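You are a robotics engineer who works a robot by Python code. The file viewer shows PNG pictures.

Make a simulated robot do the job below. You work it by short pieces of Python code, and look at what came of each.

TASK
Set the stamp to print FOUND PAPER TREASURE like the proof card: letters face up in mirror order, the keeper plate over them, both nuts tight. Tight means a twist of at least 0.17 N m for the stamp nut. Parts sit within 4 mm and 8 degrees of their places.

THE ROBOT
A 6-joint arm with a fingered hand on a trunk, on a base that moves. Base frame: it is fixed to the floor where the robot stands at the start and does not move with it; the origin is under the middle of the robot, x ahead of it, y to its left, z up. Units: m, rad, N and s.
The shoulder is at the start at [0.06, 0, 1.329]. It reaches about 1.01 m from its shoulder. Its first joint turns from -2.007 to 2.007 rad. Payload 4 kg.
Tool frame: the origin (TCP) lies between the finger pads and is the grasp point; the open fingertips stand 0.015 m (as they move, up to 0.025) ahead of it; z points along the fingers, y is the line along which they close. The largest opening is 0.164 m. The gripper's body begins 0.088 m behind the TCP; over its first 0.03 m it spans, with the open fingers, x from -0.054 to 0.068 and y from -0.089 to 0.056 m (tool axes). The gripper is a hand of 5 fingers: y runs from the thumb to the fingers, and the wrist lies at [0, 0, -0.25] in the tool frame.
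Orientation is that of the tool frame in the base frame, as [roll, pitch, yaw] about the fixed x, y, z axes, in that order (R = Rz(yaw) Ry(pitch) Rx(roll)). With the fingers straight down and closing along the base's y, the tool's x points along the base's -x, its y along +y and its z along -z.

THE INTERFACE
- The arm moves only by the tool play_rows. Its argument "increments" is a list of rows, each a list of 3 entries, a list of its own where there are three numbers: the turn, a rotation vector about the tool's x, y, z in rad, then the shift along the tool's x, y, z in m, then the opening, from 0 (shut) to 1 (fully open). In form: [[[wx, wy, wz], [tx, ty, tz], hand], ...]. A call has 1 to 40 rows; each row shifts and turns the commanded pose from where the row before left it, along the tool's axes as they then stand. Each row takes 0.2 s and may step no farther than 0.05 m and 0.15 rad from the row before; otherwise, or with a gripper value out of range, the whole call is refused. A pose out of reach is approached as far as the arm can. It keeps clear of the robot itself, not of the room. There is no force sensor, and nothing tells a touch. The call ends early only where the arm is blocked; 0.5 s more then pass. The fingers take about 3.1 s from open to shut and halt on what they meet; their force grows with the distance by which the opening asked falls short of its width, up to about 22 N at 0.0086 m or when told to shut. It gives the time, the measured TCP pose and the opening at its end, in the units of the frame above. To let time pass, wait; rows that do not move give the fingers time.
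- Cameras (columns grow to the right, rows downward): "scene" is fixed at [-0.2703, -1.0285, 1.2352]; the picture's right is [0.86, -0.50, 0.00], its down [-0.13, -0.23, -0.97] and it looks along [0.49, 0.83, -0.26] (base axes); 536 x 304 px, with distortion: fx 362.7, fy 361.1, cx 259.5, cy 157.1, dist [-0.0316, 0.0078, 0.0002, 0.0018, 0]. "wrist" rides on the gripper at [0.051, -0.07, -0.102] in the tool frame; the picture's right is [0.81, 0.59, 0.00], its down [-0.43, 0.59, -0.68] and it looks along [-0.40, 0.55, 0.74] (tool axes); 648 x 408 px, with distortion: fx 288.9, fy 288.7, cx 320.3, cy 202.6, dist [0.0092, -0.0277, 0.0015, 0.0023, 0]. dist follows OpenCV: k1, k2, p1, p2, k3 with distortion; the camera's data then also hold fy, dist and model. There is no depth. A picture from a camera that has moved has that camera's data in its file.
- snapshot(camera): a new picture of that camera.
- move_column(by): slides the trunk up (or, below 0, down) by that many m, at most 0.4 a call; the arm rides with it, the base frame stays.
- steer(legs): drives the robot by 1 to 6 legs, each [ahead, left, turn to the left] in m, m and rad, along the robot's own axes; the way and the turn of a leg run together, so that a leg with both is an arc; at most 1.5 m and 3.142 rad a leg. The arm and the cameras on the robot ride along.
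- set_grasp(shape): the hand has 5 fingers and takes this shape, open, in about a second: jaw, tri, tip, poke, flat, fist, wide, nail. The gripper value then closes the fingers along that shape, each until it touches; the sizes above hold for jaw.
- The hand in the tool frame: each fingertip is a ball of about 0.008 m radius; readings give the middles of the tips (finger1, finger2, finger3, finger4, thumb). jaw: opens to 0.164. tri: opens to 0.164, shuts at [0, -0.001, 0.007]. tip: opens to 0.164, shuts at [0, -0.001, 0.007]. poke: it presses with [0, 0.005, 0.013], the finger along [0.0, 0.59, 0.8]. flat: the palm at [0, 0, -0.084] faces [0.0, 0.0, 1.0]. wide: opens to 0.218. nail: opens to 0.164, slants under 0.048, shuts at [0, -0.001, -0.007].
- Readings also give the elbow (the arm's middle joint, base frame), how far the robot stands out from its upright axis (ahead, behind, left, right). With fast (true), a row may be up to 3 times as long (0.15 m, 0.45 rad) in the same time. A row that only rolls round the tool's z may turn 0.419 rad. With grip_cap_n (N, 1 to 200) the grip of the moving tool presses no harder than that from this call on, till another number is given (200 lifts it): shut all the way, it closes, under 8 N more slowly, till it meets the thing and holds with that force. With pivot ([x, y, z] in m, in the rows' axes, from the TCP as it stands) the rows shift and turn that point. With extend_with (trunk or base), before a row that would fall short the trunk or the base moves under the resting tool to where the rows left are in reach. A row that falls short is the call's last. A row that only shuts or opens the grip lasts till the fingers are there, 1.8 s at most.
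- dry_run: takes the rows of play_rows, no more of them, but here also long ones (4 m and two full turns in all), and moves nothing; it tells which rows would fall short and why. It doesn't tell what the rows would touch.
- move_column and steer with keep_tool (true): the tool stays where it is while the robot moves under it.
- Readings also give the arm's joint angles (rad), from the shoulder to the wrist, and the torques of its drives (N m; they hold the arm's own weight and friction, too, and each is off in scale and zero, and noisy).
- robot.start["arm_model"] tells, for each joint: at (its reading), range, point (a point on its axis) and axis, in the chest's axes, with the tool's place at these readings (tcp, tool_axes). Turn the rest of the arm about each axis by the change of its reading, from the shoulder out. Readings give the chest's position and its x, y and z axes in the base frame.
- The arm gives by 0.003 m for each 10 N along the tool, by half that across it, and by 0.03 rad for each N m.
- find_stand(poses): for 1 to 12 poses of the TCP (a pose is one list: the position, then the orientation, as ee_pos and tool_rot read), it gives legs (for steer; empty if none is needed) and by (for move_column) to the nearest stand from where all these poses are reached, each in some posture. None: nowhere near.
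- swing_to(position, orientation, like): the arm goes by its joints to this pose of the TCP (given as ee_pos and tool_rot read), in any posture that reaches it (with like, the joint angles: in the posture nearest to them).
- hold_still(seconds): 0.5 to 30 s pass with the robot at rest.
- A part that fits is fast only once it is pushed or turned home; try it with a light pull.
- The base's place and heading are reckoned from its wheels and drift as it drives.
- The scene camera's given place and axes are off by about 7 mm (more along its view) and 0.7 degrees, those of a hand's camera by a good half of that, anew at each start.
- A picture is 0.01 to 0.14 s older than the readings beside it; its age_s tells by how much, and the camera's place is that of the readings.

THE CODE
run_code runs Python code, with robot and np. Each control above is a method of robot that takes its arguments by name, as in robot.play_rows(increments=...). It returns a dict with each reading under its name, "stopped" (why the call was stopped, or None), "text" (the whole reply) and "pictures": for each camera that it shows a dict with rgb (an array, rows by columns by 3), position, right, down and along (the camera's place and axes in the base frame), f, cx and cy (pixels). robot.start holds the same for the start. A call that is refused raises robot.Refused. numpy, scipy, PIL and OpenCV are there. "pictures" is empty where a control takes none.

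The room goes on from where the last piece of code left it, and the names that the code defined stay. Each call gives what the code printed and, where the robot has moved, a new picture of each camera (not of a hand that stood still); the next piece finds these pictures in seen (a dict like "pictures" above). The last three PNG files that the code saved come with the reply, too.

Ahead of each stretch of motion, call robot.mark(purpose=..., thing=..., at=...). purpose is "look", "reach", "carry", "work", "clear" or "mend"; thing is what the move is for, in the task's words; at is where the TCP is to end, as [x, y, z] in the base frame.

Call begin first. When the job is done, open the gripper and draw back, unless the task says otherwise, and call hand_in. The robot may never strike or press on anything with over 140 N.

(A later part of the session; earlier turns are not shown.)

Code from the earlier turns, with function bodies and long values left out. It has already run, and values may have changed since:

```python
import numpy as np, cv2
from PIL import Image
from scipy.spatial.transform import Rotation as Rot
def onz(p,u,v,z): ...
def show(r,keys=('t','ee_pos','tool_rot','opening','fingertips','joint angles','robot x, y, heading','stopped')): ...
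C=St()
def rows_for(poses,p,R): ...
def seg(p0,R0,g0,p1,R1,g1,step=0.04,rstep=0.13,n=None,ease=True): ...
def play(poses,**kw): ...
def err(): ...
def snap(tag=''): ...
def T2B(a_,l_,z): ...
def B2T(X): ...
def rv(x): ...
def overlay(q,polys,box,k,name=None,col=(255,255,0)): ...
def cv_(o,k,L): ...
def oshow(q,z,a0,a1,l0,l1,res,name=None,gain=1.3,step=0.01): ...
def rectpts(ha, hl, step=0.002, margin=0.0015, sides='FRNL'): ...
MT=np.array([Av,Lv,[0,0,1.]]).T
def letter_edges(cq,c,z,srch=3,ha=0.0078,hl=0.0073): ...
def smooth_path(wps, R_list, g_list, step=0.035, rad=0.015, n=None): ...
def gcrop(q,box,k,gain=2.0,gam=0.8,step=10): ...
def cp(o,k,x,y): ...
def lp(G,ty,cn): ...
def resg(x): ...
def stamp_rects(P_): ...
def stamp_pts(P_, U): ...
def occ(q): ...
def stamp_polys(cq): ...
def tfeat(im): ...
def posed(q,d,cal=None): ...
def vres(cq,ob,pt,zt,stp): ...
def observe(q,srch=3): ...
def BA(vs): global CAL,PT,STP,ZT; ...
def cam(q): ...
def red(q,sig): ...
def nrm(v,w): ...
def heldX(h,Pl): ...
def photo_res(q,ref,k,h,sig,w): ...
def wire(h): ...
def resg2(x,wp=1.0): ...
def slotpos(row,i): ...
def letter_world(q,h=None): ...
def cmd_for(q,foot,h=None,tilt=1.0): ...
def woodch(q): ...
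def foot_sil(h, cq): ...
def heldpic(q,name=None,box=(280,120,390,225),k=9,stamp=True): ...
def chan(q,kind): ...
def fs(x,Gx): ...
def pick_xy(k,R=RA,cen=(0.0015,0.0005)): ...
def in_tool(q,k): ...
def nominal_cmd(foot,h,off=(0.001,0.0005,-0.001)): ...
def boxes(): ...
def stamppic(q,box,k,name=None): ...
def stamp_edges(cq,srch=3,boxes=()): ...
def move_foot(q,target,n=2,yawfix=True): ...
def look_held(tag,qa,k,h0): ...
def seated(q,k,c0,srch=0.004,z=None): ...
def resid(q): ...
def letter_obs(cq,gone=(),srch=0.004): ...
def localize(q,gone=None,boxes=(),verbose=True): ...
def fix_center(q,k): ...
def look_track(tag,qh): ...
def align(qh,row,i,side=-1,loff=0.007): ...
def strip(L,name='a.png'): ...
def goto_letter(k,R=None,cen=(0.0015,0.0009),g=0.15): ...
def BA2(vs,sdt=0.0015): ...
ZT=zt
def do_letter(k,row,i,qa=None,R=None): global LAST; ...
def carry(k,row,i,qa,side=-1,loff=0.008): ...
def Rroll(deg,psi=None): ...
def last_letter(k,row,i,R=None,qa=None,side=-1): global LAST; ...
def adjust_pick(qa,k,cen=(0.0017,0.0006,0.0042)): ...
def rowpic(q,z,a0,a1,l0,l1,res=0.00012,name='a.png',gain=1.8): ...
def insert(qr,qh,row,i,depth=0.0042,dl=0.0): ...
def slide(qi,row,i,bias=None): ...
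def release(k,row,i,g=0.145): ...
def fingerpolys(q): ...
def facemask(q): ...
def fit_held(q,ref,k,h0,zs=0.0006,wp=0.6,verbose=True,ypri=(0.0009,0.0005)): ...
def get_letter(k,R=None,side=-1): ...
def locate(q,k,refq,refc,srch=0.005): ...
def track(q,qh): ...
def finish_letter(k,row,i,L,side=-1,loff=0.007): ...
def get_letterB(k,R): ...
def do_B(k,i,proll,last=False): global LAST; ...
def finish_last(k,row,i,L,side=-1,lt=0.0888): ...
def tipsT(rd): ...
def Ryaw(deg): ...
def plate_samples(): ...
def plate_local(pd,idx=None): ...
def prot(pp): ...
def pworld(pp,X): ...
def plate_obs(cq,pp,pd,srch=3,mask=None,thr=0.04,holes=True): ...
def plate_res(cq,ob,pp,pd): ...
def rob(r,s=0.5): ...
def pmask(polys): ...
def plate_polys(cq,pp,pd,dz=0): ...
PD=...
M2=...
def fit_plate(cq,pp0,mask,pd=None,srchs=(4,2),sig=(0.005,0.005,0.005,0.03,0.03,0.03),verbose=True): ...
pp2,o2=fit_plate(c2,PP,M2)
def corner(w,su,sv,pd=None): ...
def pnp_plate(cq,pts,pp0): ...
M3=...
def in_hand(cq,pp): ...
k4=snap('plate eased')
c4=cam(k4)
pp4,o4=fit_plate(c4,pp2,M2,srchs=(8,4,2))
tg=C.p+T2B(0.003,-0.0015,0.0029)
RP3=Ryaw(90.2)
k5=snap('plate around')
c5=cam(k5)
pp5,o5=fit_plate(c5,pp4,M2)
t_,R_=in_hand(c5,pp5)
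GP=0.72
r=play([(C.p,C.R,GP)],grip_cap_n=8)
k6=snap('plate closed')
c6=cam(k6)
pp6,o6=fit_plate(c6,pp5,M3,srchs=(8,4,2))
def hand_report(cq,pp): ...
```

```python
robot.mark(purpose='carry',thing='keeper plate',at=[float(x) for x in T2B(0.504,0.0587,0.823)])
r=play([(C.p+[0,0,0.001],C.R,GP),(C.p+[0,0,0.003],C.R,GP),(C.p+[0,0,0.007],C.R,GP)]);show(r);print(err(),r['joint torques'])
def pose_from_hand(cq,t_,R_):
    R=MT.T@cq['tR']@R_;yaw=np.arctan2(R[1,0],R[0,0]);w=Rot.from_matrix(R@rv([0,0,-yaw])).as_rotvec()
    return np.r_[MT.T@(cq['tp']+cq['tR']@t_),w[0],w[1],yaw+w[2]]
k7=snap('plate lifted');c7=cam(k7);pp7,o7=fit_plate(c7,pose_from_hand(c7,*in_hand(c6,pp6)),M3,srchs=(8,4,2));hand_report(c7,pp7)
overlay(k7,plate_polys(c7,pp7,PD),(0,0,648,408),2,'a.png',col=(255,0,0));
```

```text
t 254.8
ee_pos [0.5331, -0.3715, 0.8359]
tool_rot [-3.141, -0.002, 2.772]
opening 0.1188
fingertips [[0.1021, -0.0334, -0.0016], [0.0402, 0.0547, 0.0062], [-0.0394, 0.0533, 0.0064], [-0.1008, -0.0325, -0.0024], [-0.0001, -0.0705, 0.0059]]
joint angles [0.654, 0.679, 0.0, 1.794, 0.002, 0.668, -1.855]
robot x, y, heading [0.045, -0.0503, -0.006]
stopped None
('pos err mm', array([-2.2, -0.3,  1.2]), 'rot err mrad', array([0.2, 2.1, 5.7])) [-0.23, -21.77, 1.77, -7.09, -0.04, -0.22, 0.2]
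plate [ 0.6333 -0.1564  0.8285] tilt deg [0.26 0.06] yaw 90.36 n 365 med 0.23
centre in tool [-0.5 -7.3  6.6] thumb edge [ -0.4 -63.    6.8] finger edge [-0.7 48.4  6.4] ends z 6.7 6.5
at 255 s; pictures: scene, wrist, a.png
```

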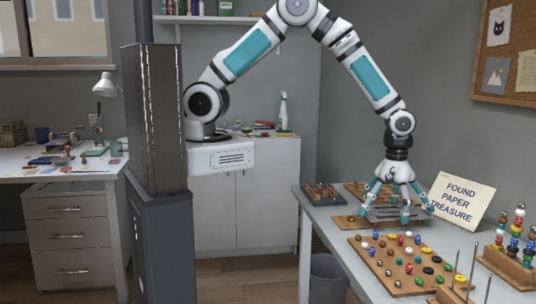

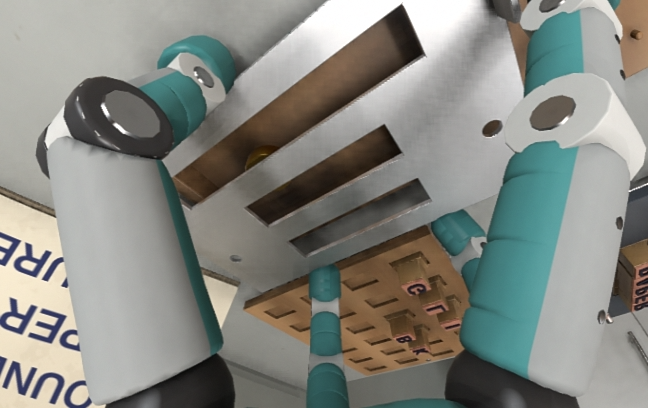

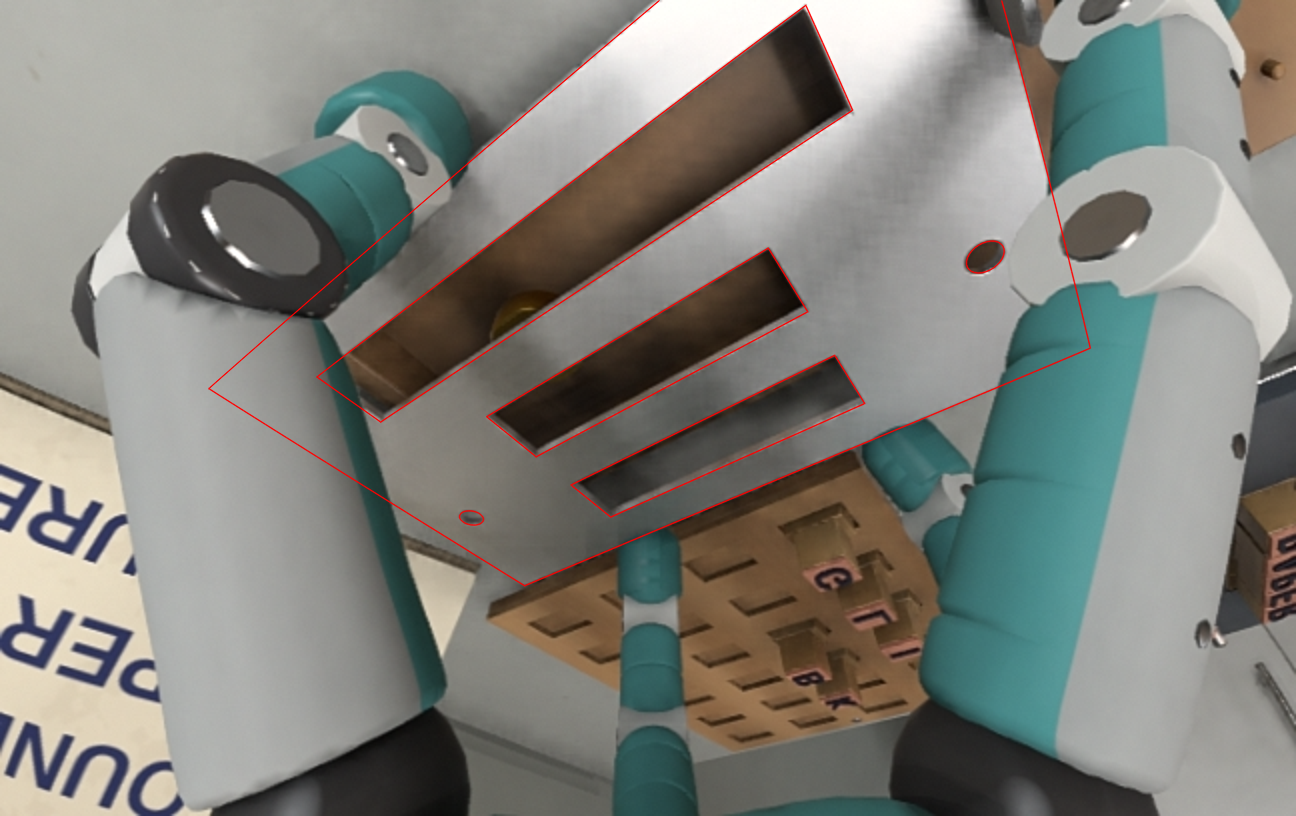

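```python
hv=T2B(0.5058,0.0612,0.8445);RH=Ryaw(0.2)
pa=smooth_path([C.p,np.r_[C.p[:2],0.858],np.r_[hv[:2],0.858],hv],(C.R,RH),(GP,GP),rad=0.010,n=20)
rvv=Rot.from_matrix(C.R.T@RH).as_rotvec();n_=len(pa)
out=[]
for i,(p_,R_,g_) in enumerate(pa):
    u=np.clip((i-0.5)/(n_-3.5),0,1);us=0.45*u+0.55*(0.5-0.5*np.cos(np.pi*u));out.append((p_,C.R@rv(rvv*us),GP))
print([ (B2T(x[0]).round(3).tolist()) for x in out]);print(max(np.linalg.norm(x[0]) for x in rows_for(out,C.p,C.R)))
robot.mark(purpose='carry',thing='keeper plate',at=[float(x) for x in T2B(0.504,0.0587,0.823)])
r=play(out);show(r);print(err(),r['joint torques'])
k8=snap('plate hover');c8=cam(k8);pp8,o8=fit_plate(c8,pose_from_hand(c8,*in_hand(c7,pp7)),M3,srchs=(5,3,2));hand_report(c8,pp8)
overlay(k8,plate_polys(c8,pp8,PD),(0,0,648,408),2,'a.png',col=(255,0,0));
Image.fromarray(gcrop(k8,(160,0,520,300),4,gain=1.4,gam=0.85)).save('b.png')
```

```text
[[0.635, -0.147, 0.839], [0.635, -0.147, 0.846], [0.632, -0.143, 0.854], [0.626, -0.134, 0.857], [0.619, -0.122, 0.858], [0.611, -0.109, 0.858], [0.602, -0.094, 0.858], [0.592, -0.079, 0.858], [0.582, -0.063, 0.858], [0.572, -0.046, 0.858], [0.562, -0.03, 0.858], [0.552, -0.014, 0.858], [0.543, 0.002, 0.858], [0.534, 0.016, 0.858], [0.525, 0.029, 0.858], [0.518, 0.041, 0.858], [0.512, 0.051, 0.857], [0.507, 0.059, 0.855], [0.506, 0.061, 0.849], [0.506, 0.061, 0.844]]
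0.12486940886829724
t 260.0
ee_pos [0.491, -0.1315, 0.844]
tool_rot [-3.138, 0.007, 1.198]
opening 0.1181
fingertips [[0.1117, -0.0371, -0.0117], [0.0388, 0.054, 0.0066], [-0.04, 0.0539, 0.0065], [-0.1134, -0.0363, -0.01], [0.0005, -0.0671, 0.0072]]
joint angles [0.213, 0.405, 0.0, 2.272, -0.014, 0.468, 0.173]
robot x, y, heading [0.045, -0.0503, -0.006]
stopped None
('pos err mm', array([-1.6, -1.3, -0.5]), 'rot err mrad', array([-5.2,  5.9,  2.4])) [0.01, -14.36, 1.78, -5.07, 0.04, 0.05, 0.2]
plate [0.4971 0.0598 0.8395] tilt deg [-2.68  4.95] yaw 0.03 n 149 med 0.66
centre in tool [ 0.7 -7.4  4.5] thumb edge [  1.1 -62.9  -0.1] finger edge [ 0.4 48.1  9.1] ends z 8.0 1.1
at 260 s; pictures: scene, wrist, a.png, b.png
```

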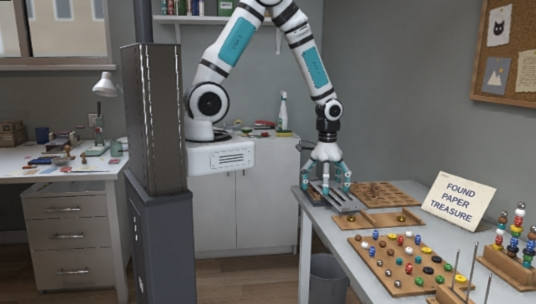

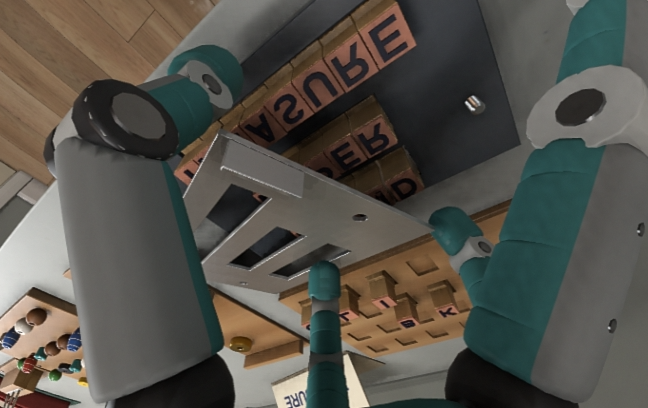

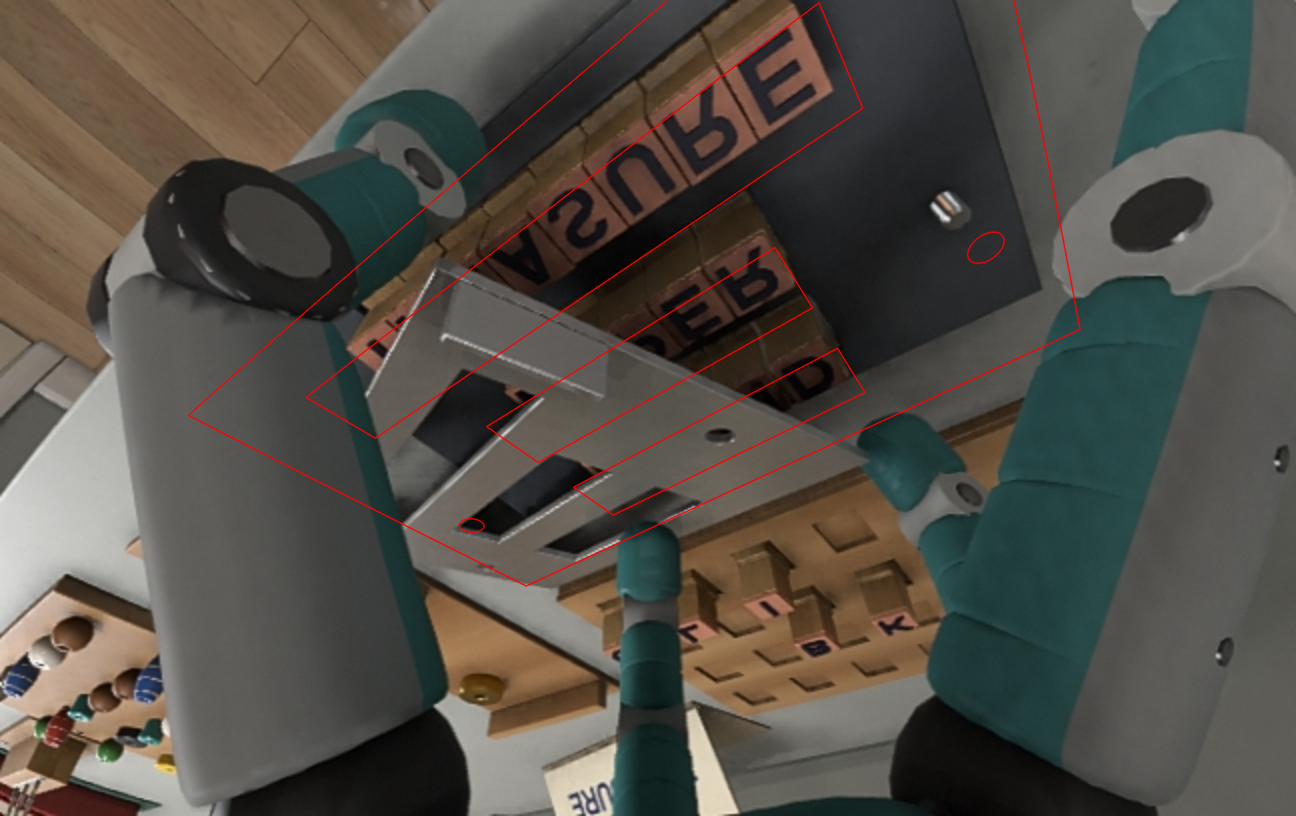

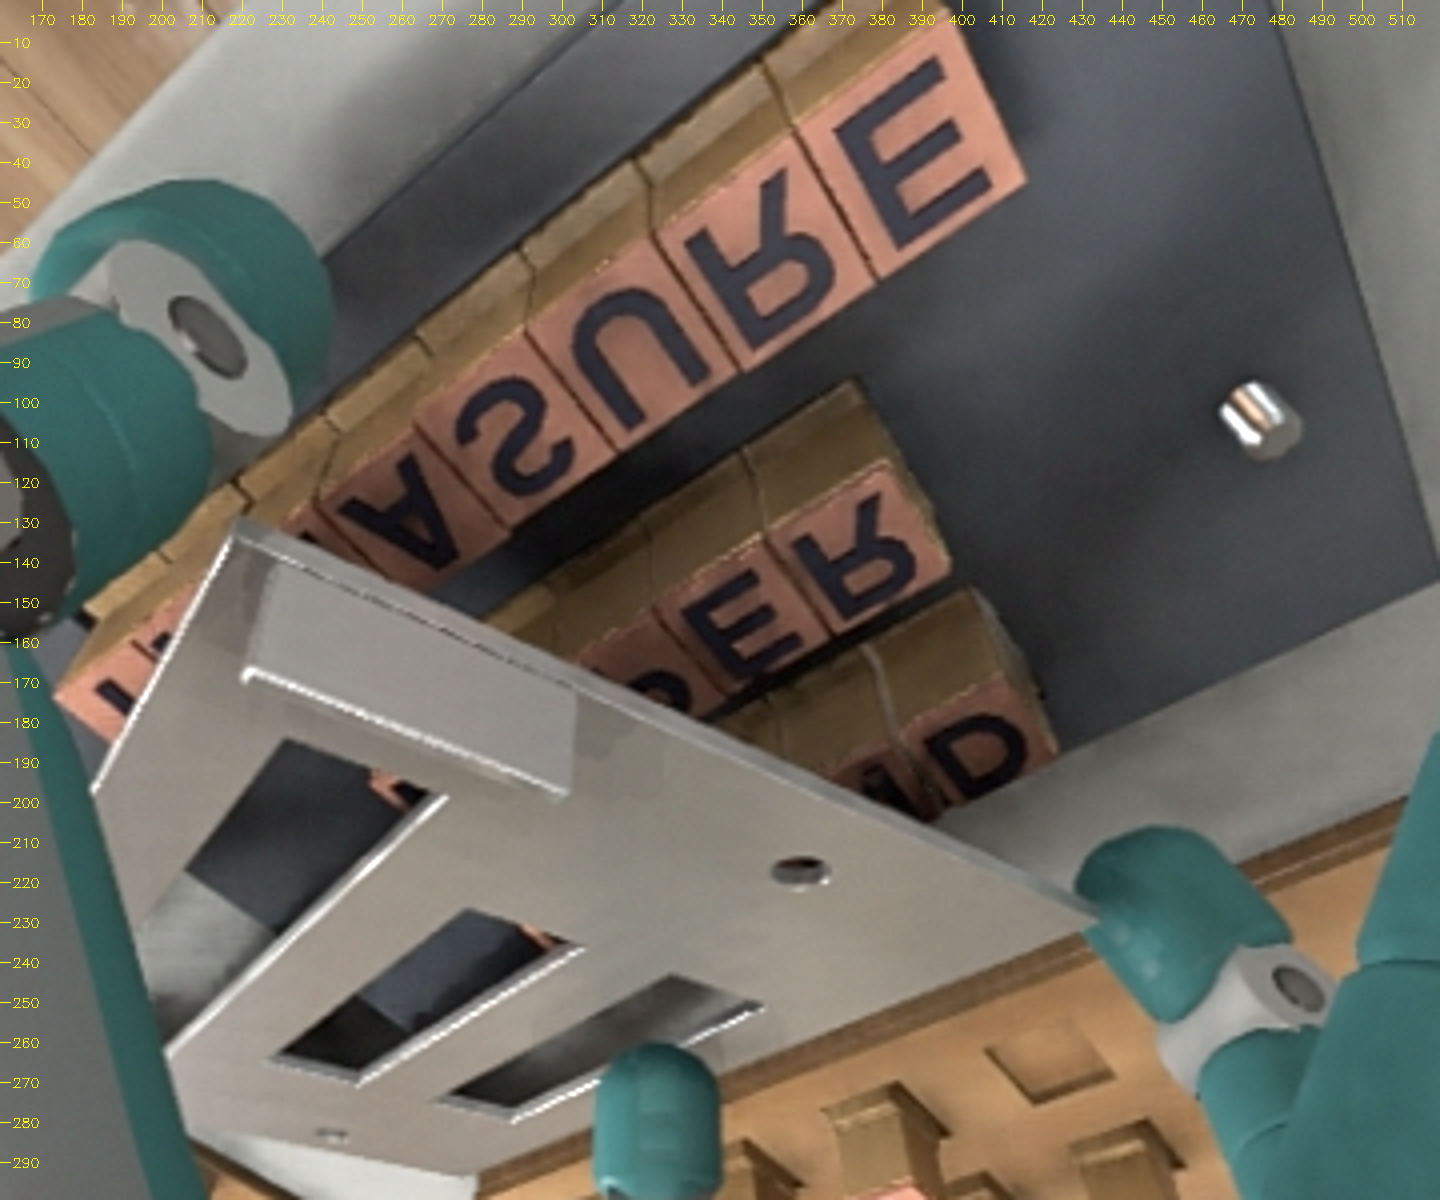

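```python
pts=[(np.array([-PD[4],PD[5],0]),(218,133)),(corner(2,-1,1),(231,184)),(corner(2,1,1),(272,199)),(corner(1,-1,1),(277,226.5)),(corner(1,1,1),(305,237)),(corner(1,1,-1),(249,270.5)),(corner(1,-1,-1),(226,265)),(corner(0,-1,1),(327.5,243.5)),(corner(0,1,1),(350.5,251.5)),(corner(0,1,-1),(288,279.5)),(corner(0,-1,-1),(268,275.5)),(np.array([PD[7],PD[8],0]),(360,218)),(np.array([PD[7],-PD[8],0]),(242.5,283.5))]
localize(k8,boxes=boxes());c8=cam(k8)
pp8=pnp_plate(c8,pts,np.array([0.54,-0.02,0.82,0.2,0,0.3]));print(pp8)
M8=pmask([[(0,0),(200,40),(245,45),(245,100),(180,165),(228,340),(240,408),(0,408)],[(540,0),(648,0),(648,408),(440,408),(425,205),(510,190)],[(305,258),(345,258),(350,408),(300,408)],[(218,135),(308,168),(305,202),(218,172)]])
pp8,o8=fit_plate(c8,pp8,M8,srchs=(3,2))
for sg in((1,1),(1,-1),(-1,1),(-1,-1)): print(sg,B2T(pworld(pp8,np.array([[sg[0]*PD[4],sg[1]*PD[5],0]])))[0].round(4))
print([B2T(c8['tp']+c8['tR']@np.array(t)).round(4) for t in r['fingertips']])
overlay(k8,plate_polys(c8,pp8,PD),(100,50,520,360),3,'a.png',col=(255,0,0));
s=robot.snapshot(camera='scene')['pictures']['scene']
Image.fromarray(gcrop(s,(285,150,440,250),9,gain=1.2,gam=0.9)).save('c.png')
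oshow(c8,0.8285,0.43,0.64,-0.12,0.16,0.00025,'b.png',gain=1.6,step=0.02);
```

```text
loc plate hover L 0 S 8 rms 0.14 d [-0.1  0.1 -0.1 -0.   0.1  0. ] vs cmd [-1.4 -2.1 -0.7]
pnp rms 0.59
[ 0.5267 -0.0074  0.8299  0.1924  0.1961  0.3367]
plate [ 0.5263 -0.0072  0.8303] tilt deg [10.81 11.65] yaw 19.33 n 356 med 0.4
(1, 1) [0.5512 0.0929 0.8445]
(1, -1) [ 0.6051 -0.069   0.8019]
(-1, 1) [0.4476 0.0547 0.8587]
(-1, -1) [ 0.5014 -0.1073  0.8161]
[array([0.4667, 0.1707, 0.8548]), array([0.5581, 0.0981, 0.8367]), array([0.5585, 0.0193, 0.8374]), array([ 0.4687, -0.0544,  0.8548]), array([0.4373, 0.0592, 0.8369])]
at 260 s; pictures: a.png, c.png, b.png
```

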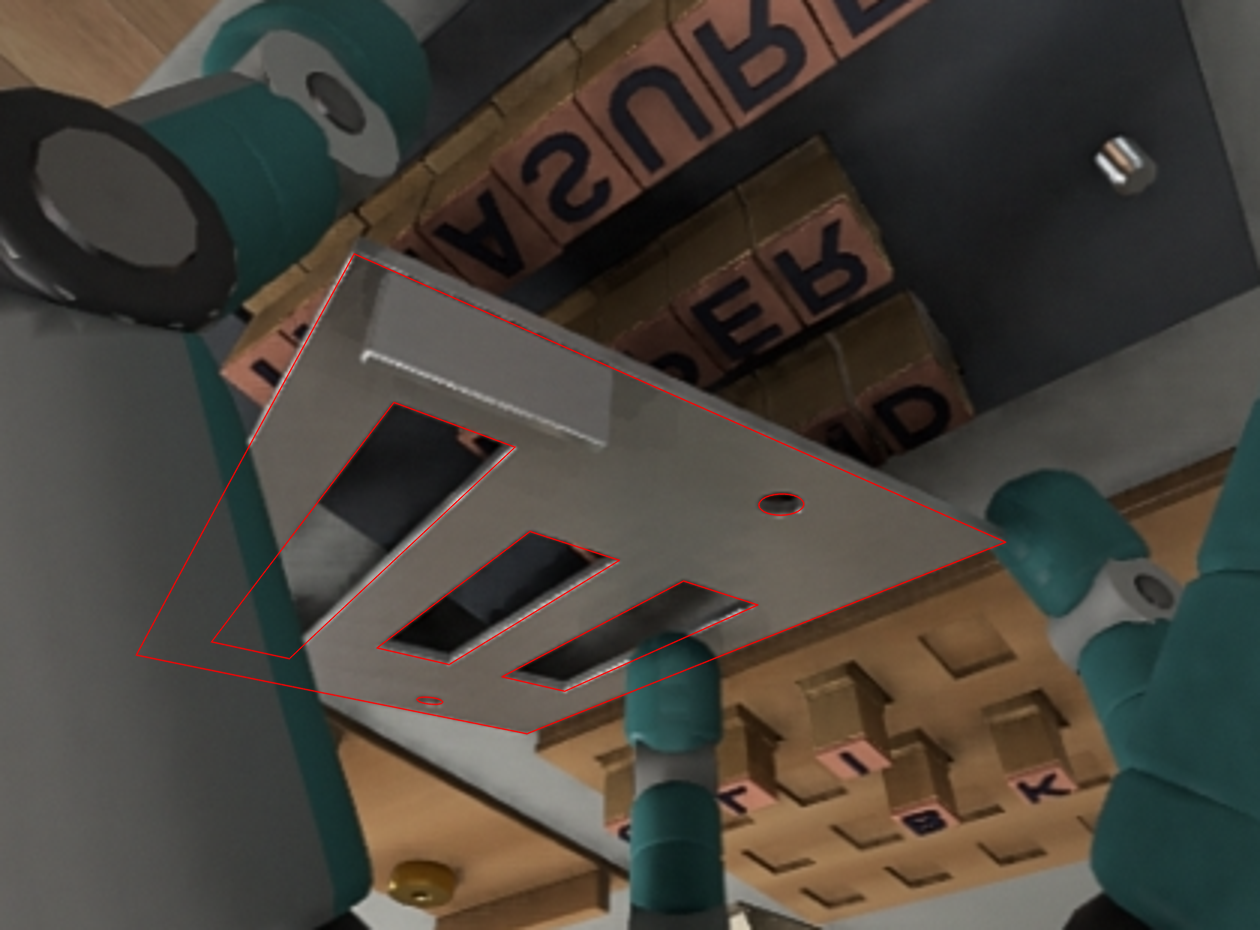

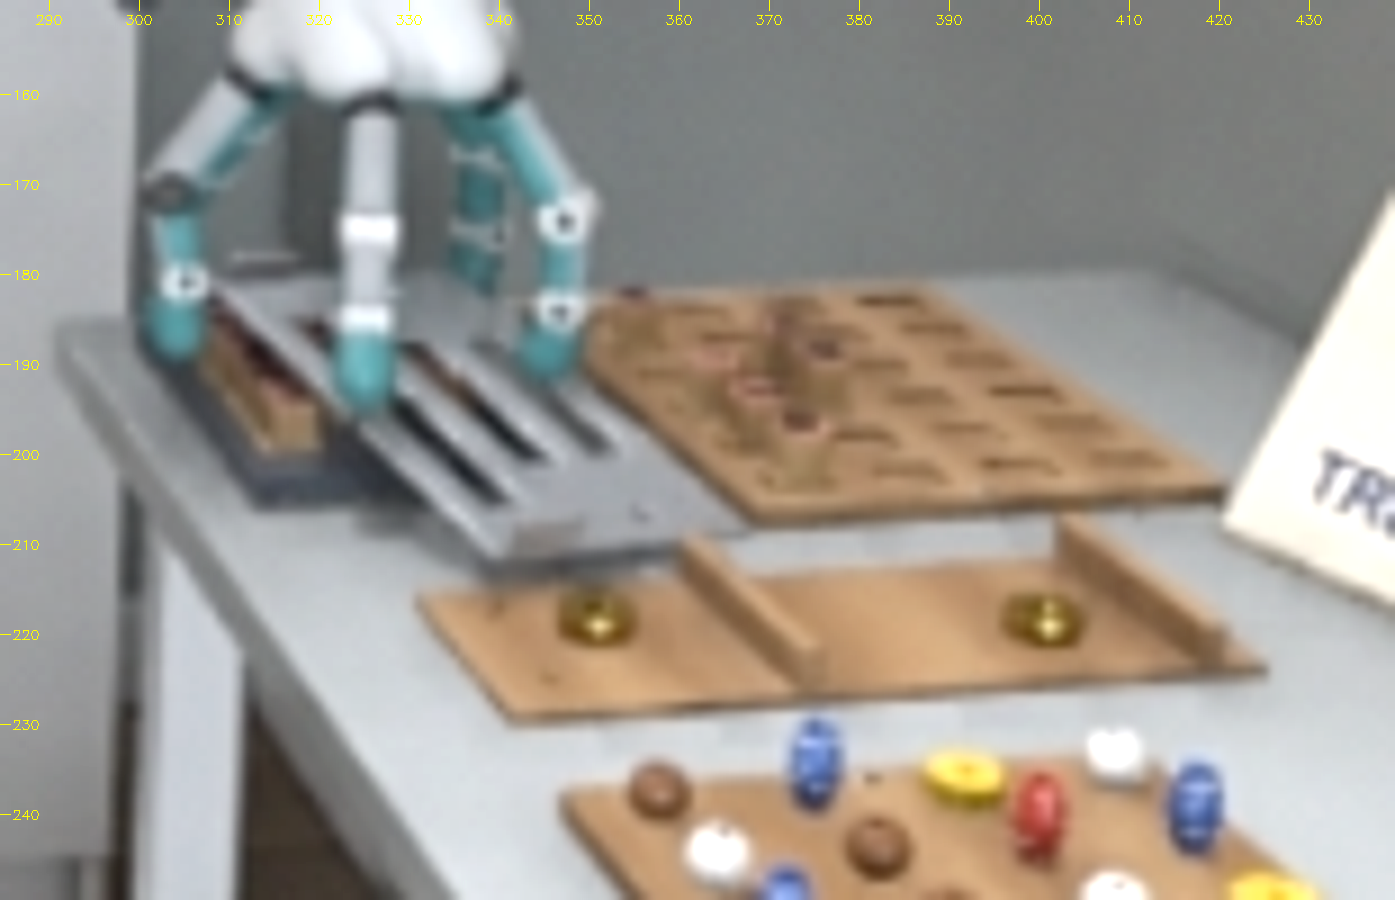

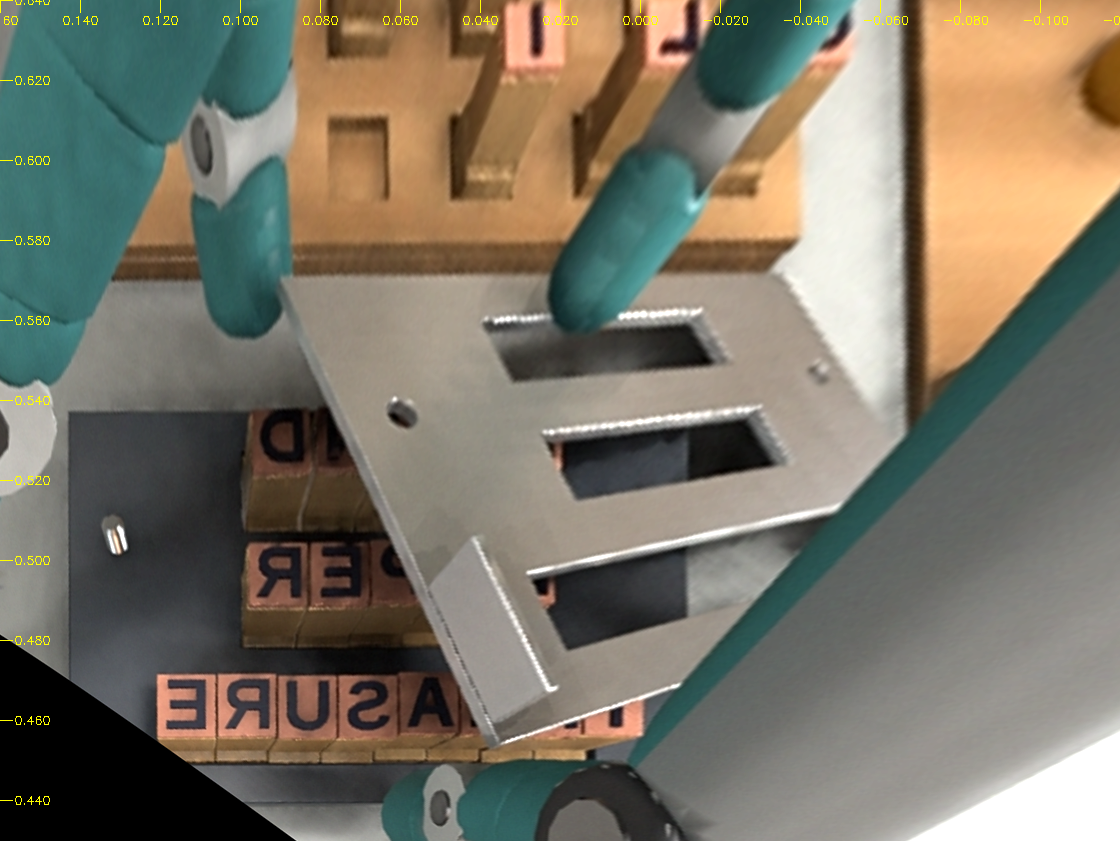

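```python
hv=T2B(0.527,0.004,0.885);RH=Ryaw(17)
robot.mark(purpose='mend',thing='keeper plate',at=[float(x) for x in hv])
p0_=C.p.copy()
path=[(p0_+T2B(0,0.0005,0.001),C.R,0.76),(p0_+T2B(0,0.001,0.004),C.R,0.81),(p0_+T2B(0,0.001,0.009),C.R,0.86),(p0_+T2B(0,0.001,0.017),C.R,0.90),(p0_+T2B(0.001,-0.001,0.028),C.R,0.90)]
path+=seg(path[-1][0],C.R,0.90,hv,RH,0.90,n=5)
r=play(path);show(r);print(err())
k9=snap('plate fallen');Image.fromarray(k9['rgb']).resize((1296,816),Image.BICUBIC).save('w.png')
s=robot.snapshot(camera='scene')['pictures']['scene']
Image.fromarray(gcrop(s,(285,150,440,250),9,gain=1.2,gam=0.9)).save('c.png')
overlay(k9,plate_polys(cam(k9),pp8,PD),(0,0,648,408),2,'a.png',col=(255,0,0));
```

```text
t 262.7
ee_pos [0.4879, -0.1934, 0.8859]
tool_rot [-3.136, 0.0, 1.489]
opening 0.1476
fingertips [[0.1117, -0.0371, -0.0117], [0.0484, 0.0657, 0.0062], [-0.0478, 0.0674, 0.0077], [-0.1106, -0.0359, -0.0076], [-0.0002, -0.0811, 0.0068]]
joint angles [0.367, 0.325, 0.0, 2.227, -0.002, 0.593, -0.283]
robot x, y, heading [0.045, -0.0503, -0.006]
stopped None
('pos err mm', array([-3.2, -2.3,  0.9]), 'rot err mrad', array([0.5, 5.6, 0.2]))
at 263 s; pictures: scene, wrist, w.png, c.png, a.png
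```

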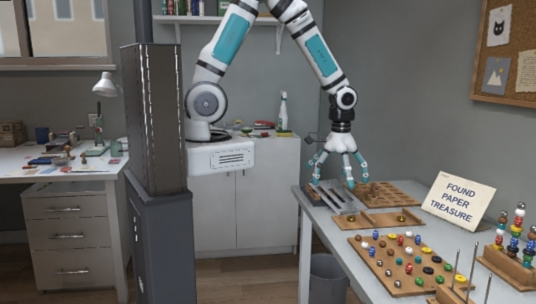

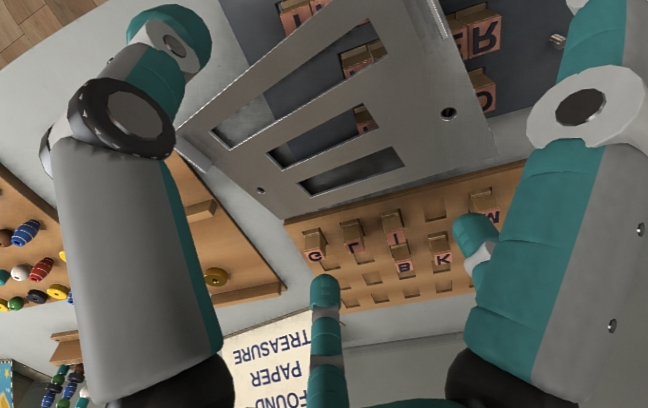

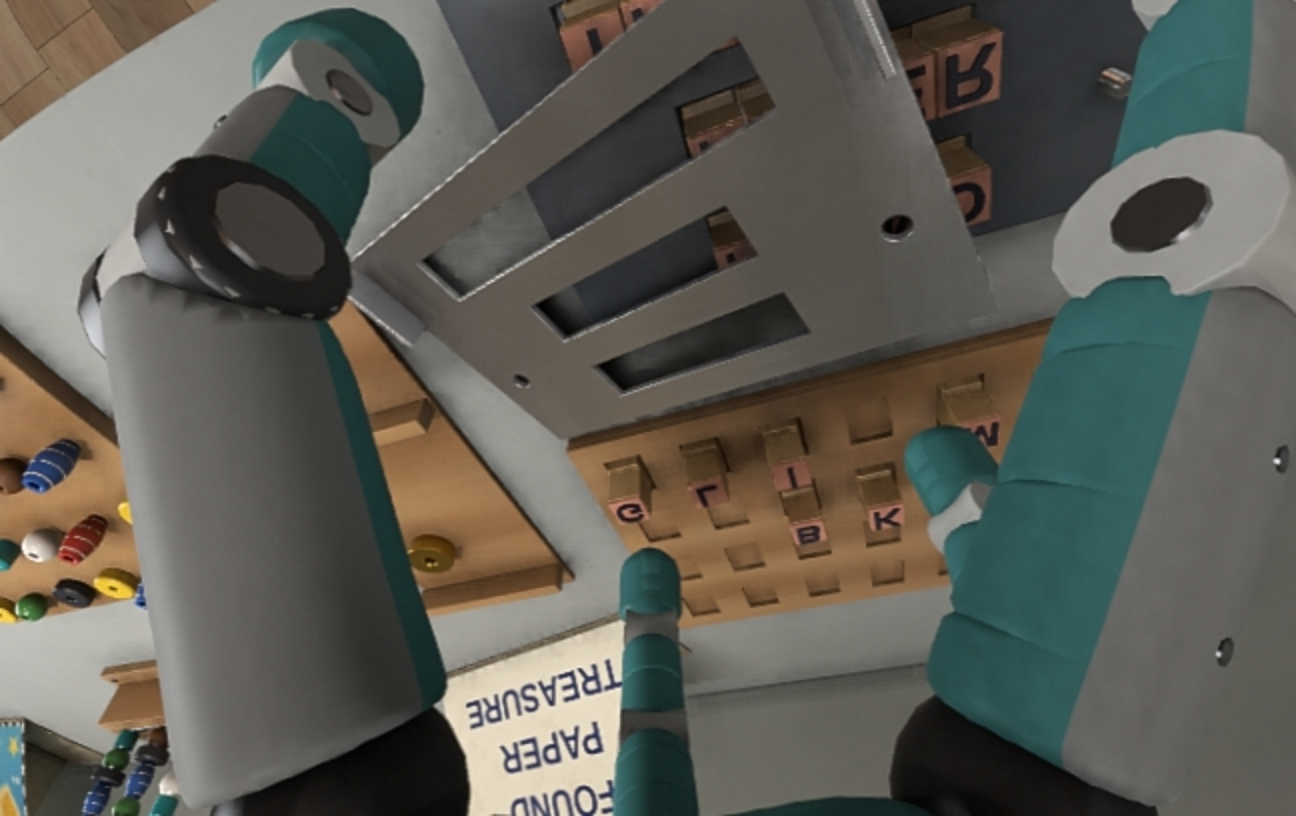

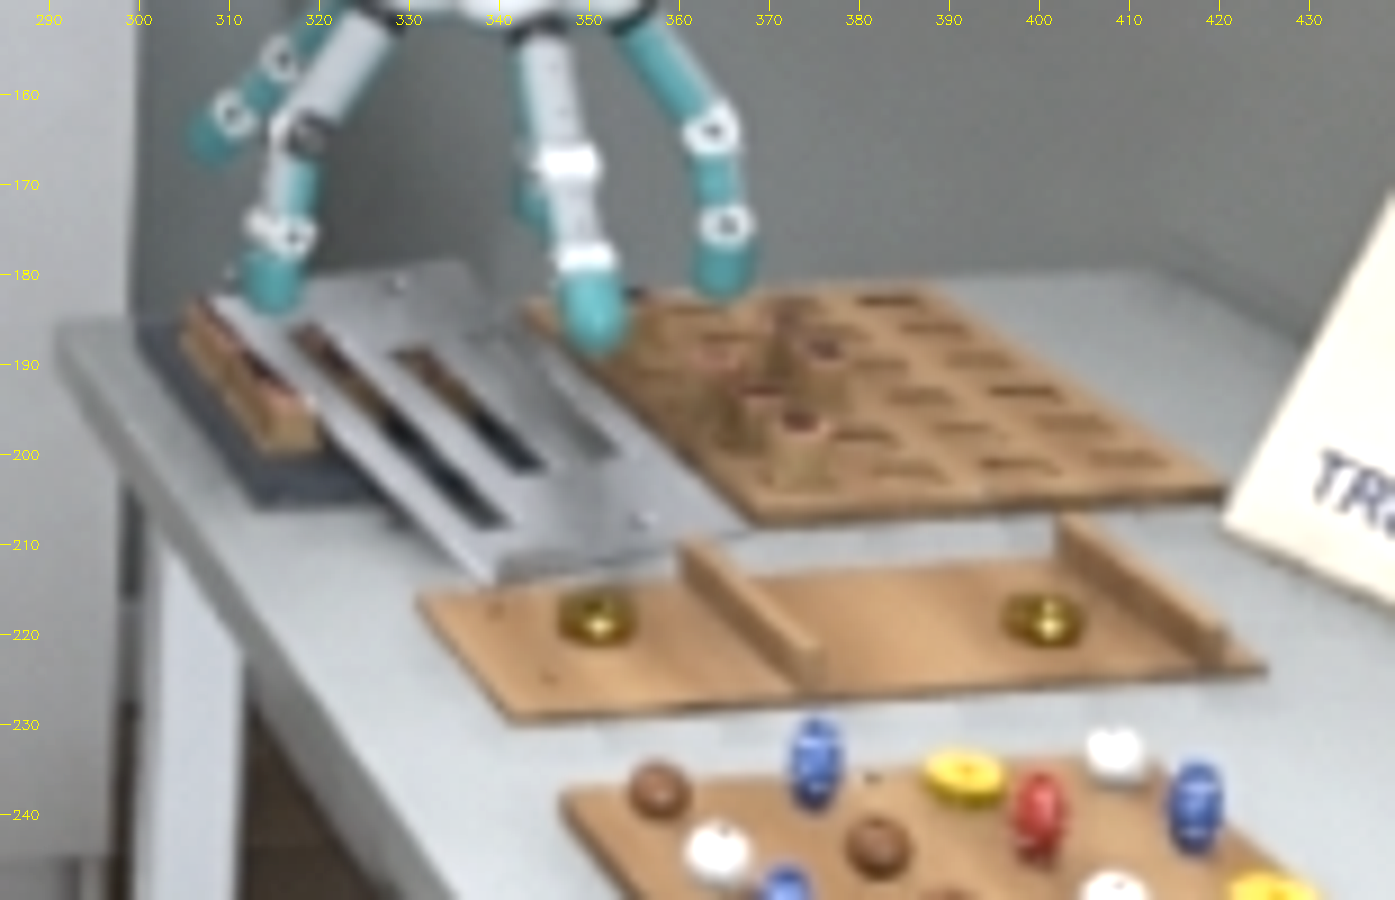

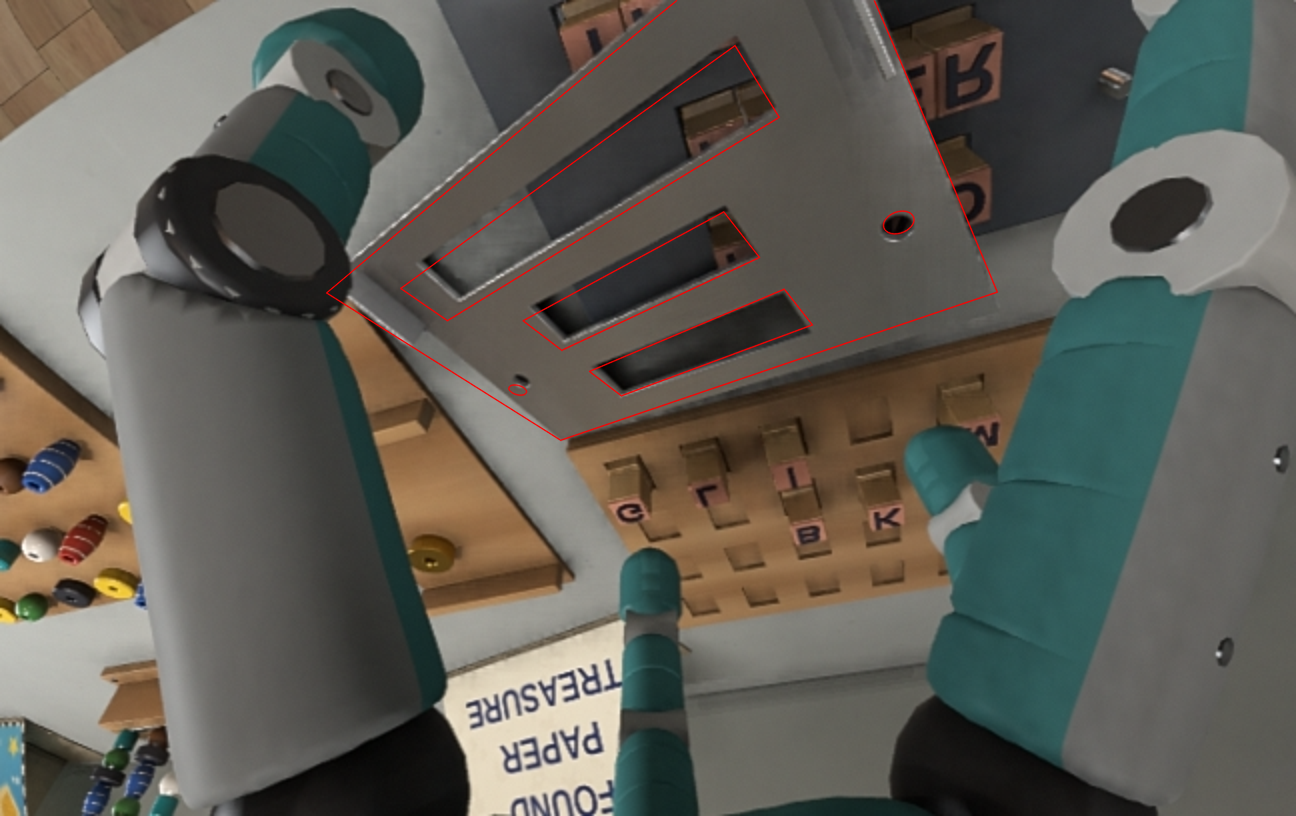

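```python
pts=[(corner(2,-1,1),(368,18)),(corner(2,1,1),(388,53)),(corner(2,1,-1),(230,150)),(corner(2,-1,-1),(209,131)),(corner(1,-1,1),(362,103)),(corner(1,1,1),(379,128)),(corner(1,1,-1),(282,170)),(corner(1,-1,-1),(265,152)),(corner(0,-1,1),(392,146)),(corner(0,1,1),(405,166)),(corner(0,1,-1),(311,197)),(corner(0,-1,-1),(297,183)),(np.array([PD[7],PD[8],0]),(449,114)),(np.array([PD[7],-PD[8],0]),(260.5,190.5))]
c9=cam(k9);pp9=pnp_plate(c9,pts,pp8)
M9=pmask([[(0,0),(215,0),(215,70),(180,115),(180,165),(228,340),(240,408),(0,408)],[(560,0),(648,0),(648,408),(440,408),(450,205),(522,120)],[(305,270),(345,270),(350,408),(300,408)]])
pp9,o9=fit_plate(c9,pp9,M9,srchs=(3,2))
for sg in((1,1),(1,-1),(-1,1),(-1,-1),(1,0),(-1,0)): print(sg,B2T(pworld(pp9,np.array([[sg[0]*PD[4],sg[1]*PD[5],0]])))[0].round(4))
def over(pp,P):
    x=prot(pp).T@(MT@np.array(P)-MT@pp[:3]);return (x*1000+[0,0,PD[6]*1000]).round(1)
for nm,P in dict(Tfr=(0.472,-0.003,0.8285),Pfr=(0.505,0.020,0.8285),Pnr=(0.489,0.020,0.8285),Ffr=(0.538,0.020,0.8285),Fnr=(0.522,0.020,0.8285),stud=(0.5135,-0.017,0.823),corner=(0.5535,-0.0295,0.8115)).items(): print(nm,over(pp9,P))
# tray edge, spare letters
for u,v,z in[(284,225,0.8105),(524,168,0.8105),(284,220,0.80),(316,256,0.829),(355,247,0.829),(396,238,0.829),(443,259,0.829),(404,266,0.829)]: print(B2T(onz(c9,u,v,z)).round(4))
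print(ZT)
oshow(c9,0.8105,0.43,0.68,-0.16,0.16,0.00028,'b.png',gain=1.4,step=0.02);
```

```text
pnp rms 0.62
plate [ 0.5266 -0.0065  0.8256] tilt deg [15.6   4.75] yaw 18.19 n 486 med 0.23
(1, 1) [0.5531 0.091  0.8507]
(1, -1) [ 0.606  -0.0693  0.8013]
(-1, 1) [0.4473 0.0564 0.85  ]
(-1, -1) [ 0.5001 -0.104   0.8006]
(1, 0) [0.5795 0.0109 0.826 ]
(-1, 0) [ 0.4737 -0.0238  0.8253]
Tfr [-50.8  20.4  -0.4]
Pfr [-12.3  31.4  -3.9]
Pnr [-27.5  36.3  -5.2]
Ffr [19.1 21.5 -1.1]
Fnr [ 3.9 26.3 -2.5]
stud [-15.8  -6.4   1.5]
corner [ 18.3 -33.   -2.9]
[ 0.6047 -0.0639  0.8105]
[0.605  0.1283 0.8105]
[ 0.6085 -0.0666  0.8   ]
[ 0.6328 -0.0436  0.829 ]
[ 0.6316 -0.008   0.829 ]
[0.631  0.0268 0.829 ]
[0.6727 0.0617 0.829 ]
[0.6724 0.0275 0.829 ]
0.8294184990917116
at 263 s; pictures: b.png
```

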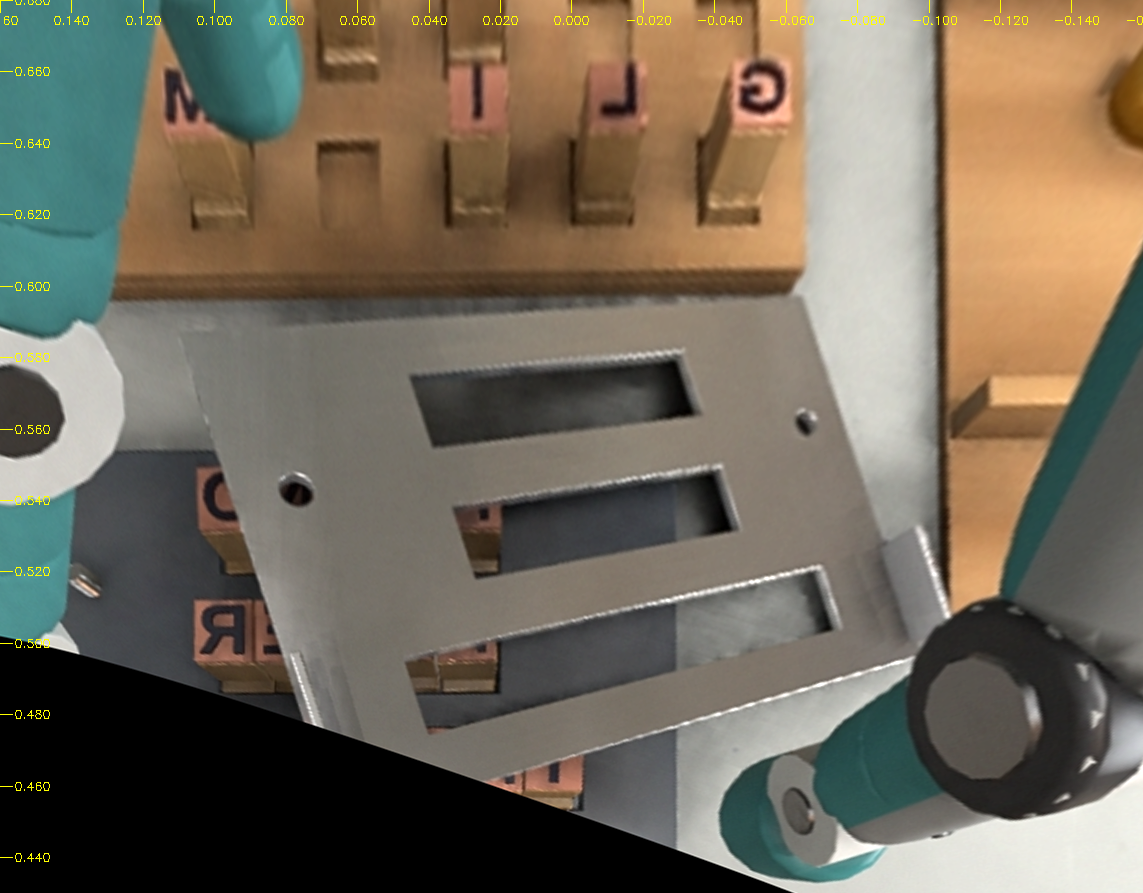

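```python
P2T=np.array([[0,1,0],[1,0,0],[0,0,-1.]])   # columns: tool axes in the plate frame
def hand_for(pp,cen):
    R=prot(pp)@P2T;return MT@pp[:3]-R@np.array(cen),R
def tips_at(g):
    r_=0.008+0.082*g;s_,c_=np.sin(np.radians(36)),np.cos(np.radians(36))
    return np.array([[0.113,-0.037,-0.011],[r_*s_,r_*c_,0.007],[-r_*s_,r_*c_,0.007],[-0.113,-0.037,-0.011],[0,-r_,0.007]])
BOX=dict(tray=((0.605,0.78),(-0.064,0.16),(0.79,0.8105)),spares=((0.623,0.68),(-0.052,0.105),(0.79,0.8295)),stamp=((0.441,0.5535),(-0.0295,0.147),(0.79,0.8115)),
 near=((0.456,0.472),(-0.0035,0.121),(0.79,0.8285)),mid=((0.489,0.505),(0.0195,0.098),(0.79,0.8285)),far=((0.522,0.5385),(0.0195,0.098),(0.79,0.8285)),
 board=((0.465,0.76),(-0.21,-0.107),(0.79,0.804)),rail=((0.563,0.577),(-0.205,-0.112),(0.79,0.82)),table=((0.3,1),(-1,1),(0.7,0.7995)))
def bdist(P,b):
    b=np.array(b);return np.linalg.norm(np.maximum(0,np.maximum(b[:,0]-P,P-b[:,1])))
def clear(p,R,g,pp=None):
    out=[]
    for nm,t in zip(('f1','f2','f3','f4','th'),tips_at(g)):
        W=p+R@t;P=B2T(W);d={k:bdist(P,b) for k,b in BOX.items()}
        if pp is not None:
            x=prot(pp).T@(W-MT@pp[:3]);d['plate']=bdist(x,((-PD[4],PD[4]),(-PD[5],PD[5]),(-PD[6],0)))
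            d['tab']=min(bdist(x*[1,sg,1],((-0.054,-0.023),(0.086,0.0882),(0,0.012))) for sg in(1,-1))
        k=sorted(d,key=d.get)[:2];out.append(f"{nm}:"+",".join(f"{j} {1000*(d[j]-0.008):.1f}" for j in k))
    return ' | '.join(out)
pg,Rg=hand_for(pp9,(-0.008,-0.0060,0.0051));print(B2T(pg))
nrm_=prot(pp9)[:,2]
app=seg(C.p,C.R,C.g,pg+nrm_*0.022,Rg,0.80,n=5,ease=False)+[(pg+nrm_*h,Rg,0.80) for h in (0.012,0.005,0.001)]
for p_,R_,g_ in app: print(B2T(p_).round(3),clear(p_,R_,g_,pp9))
print(clear(*hand_for(pp9,(-0.002,-0.0073,0.0051)),0.75,pp9))
print(robot.dry_run(increments=rows_for(app,C.p,C.R))['text'][:100])
```

```text
[0.5303 0.0013 0.8328]
[0.528 0.002 0.879] f1:tab 44.3,plate 50.6 | f2:plate 26.4,far 51.3 | f3:spares 36.1,plate 46.1 | f4:tab 65.1,rail 65.2 | th:plate 38.6,near 38.9
[0.529 0.001 0.873] f1:tab 42.0,plate 48.7 | f2:plate 23.4,far 48.4 | f3:spares 28.8,plate 37.9 | f4:tab 53.5,rail 53.6 | th:plate 32.7,near 33.5
[ 0.53  -0.001  0.866] f1:tab 39.4,plate 46.7 | f2:plate 20.5,far 45.6 | f3:spares 22.4,plate 29.8 | f4:tab 42.3,rail 42.7 | th:plate 26.9,near 28.6
[ 0.531 -0.003  0.86 ] f1:tab 36.7,plate 44.6 | f2:plate 17.5,far 42.8 | f3:spares 17.4,plate 21.9 | f4:tab 31.9,rail 33.0 | th:plate 21.1,near 24.3
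[ 0.532 -0.005  0.854] f1:tab 33.9,plate 42.4 | f2:plate 14.4,far 40.1 | f3:plate 14.4,spares 14.6 | f4:board 20.5,tab 23.0 | th:plate 15.4,near 20.7
[ 0.531 -0.002  0.844] f1:tab 28.5,plate 35.4 | f2:plate 6.1,far 33.8 | f3:plate 6.1,tray 8.0 | f4:board 10.9,tab 15.3 | th:plate 7.6,near 13.3
[ 0.531 -0.     0.838] f1:tab 26.0,plate 31.2 | f2:plate 2.3,stamp 29.8 | f3:tray 2.1,plate 2.3 | f4:board 4.2,table 8.7 | th:plate 4.3,near 9.7
[0.53  0.001 0.834] f1:tab 25.2,plate 29.2 | f2:plate 1.8,stamp 26.4 | f3:tray -0.7,plate 1.8 | f4:board 0.4,table 4.9 | th:plate 3.9,stamp 7.1
f1:tab 19.1,plate 23.5 | f2:plate -0.2,stamp 24.1 | f3:tray -0.9,plate -0.2 | f4:board -2.3,table 2.2 | th:plate -1.5,stamp 4.5
every row is in reach
fingertips at the last pose, as now bent (base frame): [[0.46, -0.089, 0.877],
at 263 s; pictures: scene, wrist
```

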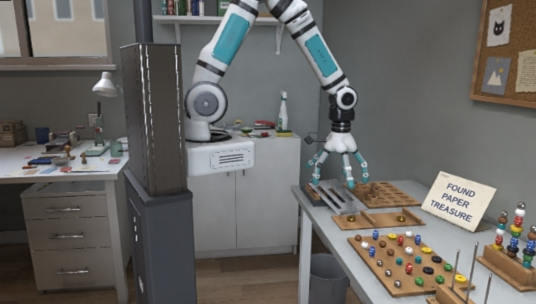

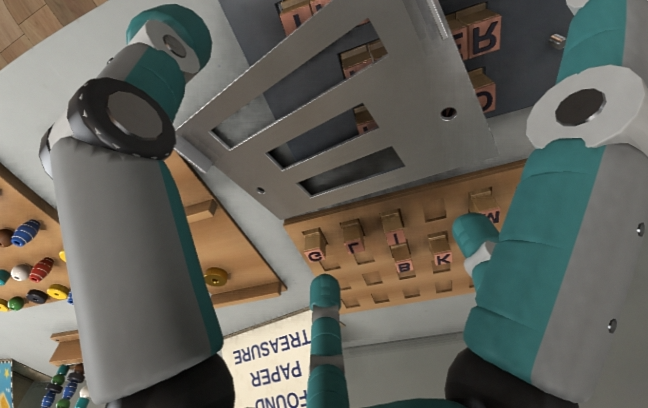

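```python
E0=MT@np.array([-0.0017,-0.0025,0.0005])
robot.mark(purpose='reach',thing='keeper plate',at=[float(x) for x in pg])
app=seg(C.p,C.R,C.g,pg+nrm_*0.022-E0,Rg,0.81,n=5,ease=False)+[(pg+nrm_*h-E0,Rg,0.81) for h in (0.013,0.007,0.005)]
r=play(app);show(r);print(err(),r['joint torques'])
k10=snap('plate near');c10=cam(k10);pp10,o10=fit_plate(c10,pp9,M2,srchs=(5,3,2));hand_report(c10,pp10)
overlay(k10,plate_polys(c10,pp10,PD),(0,0,648,408),2,'a.png',col=(255,0,0));
```

```text
t 264.8
ee_pos [0.4933, -0.1973, 0.8374]
tool_rot [-3.141, -0.277, 1.513]
opening 0.1323
fingertips [[0.1098, -0.0363, -0.0083], [0.0427, 0.0591, 0.0068], [-0.0432, 0.0595, 0.0064], [-0.112, -0.0365, -0.0106], [-0.0001, -0.0738, 0.0072]]
joint angles [0.52, 0.524, 0.0, 2.121, 0.41, 0.665, -0.808]
robot x, y, heading [0.045, -0.0503, -0.006]
stopped None
('pos err mm', array([-2.3, -2.7,  0.3]), 'rot err mrad', array([-7.2,  7.1,  4.4])) [-0.16, -16.19, 1.68, -5.64, 0.1, 0.25, 0.21]
plate [ 0.5268 -0.0062  0.8253] tilt deg [15.39  4.86] yaw 18.21 n 398 med 0.19
centre in tool [-6.8 -5.9 10.2] thumb edge [ -6.6 -61.6  10.5] finger edge [-6.9 49.8  9.9] ends z 9.8 10.6
at 265 s; pictures: scene, wrist, a.png
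```

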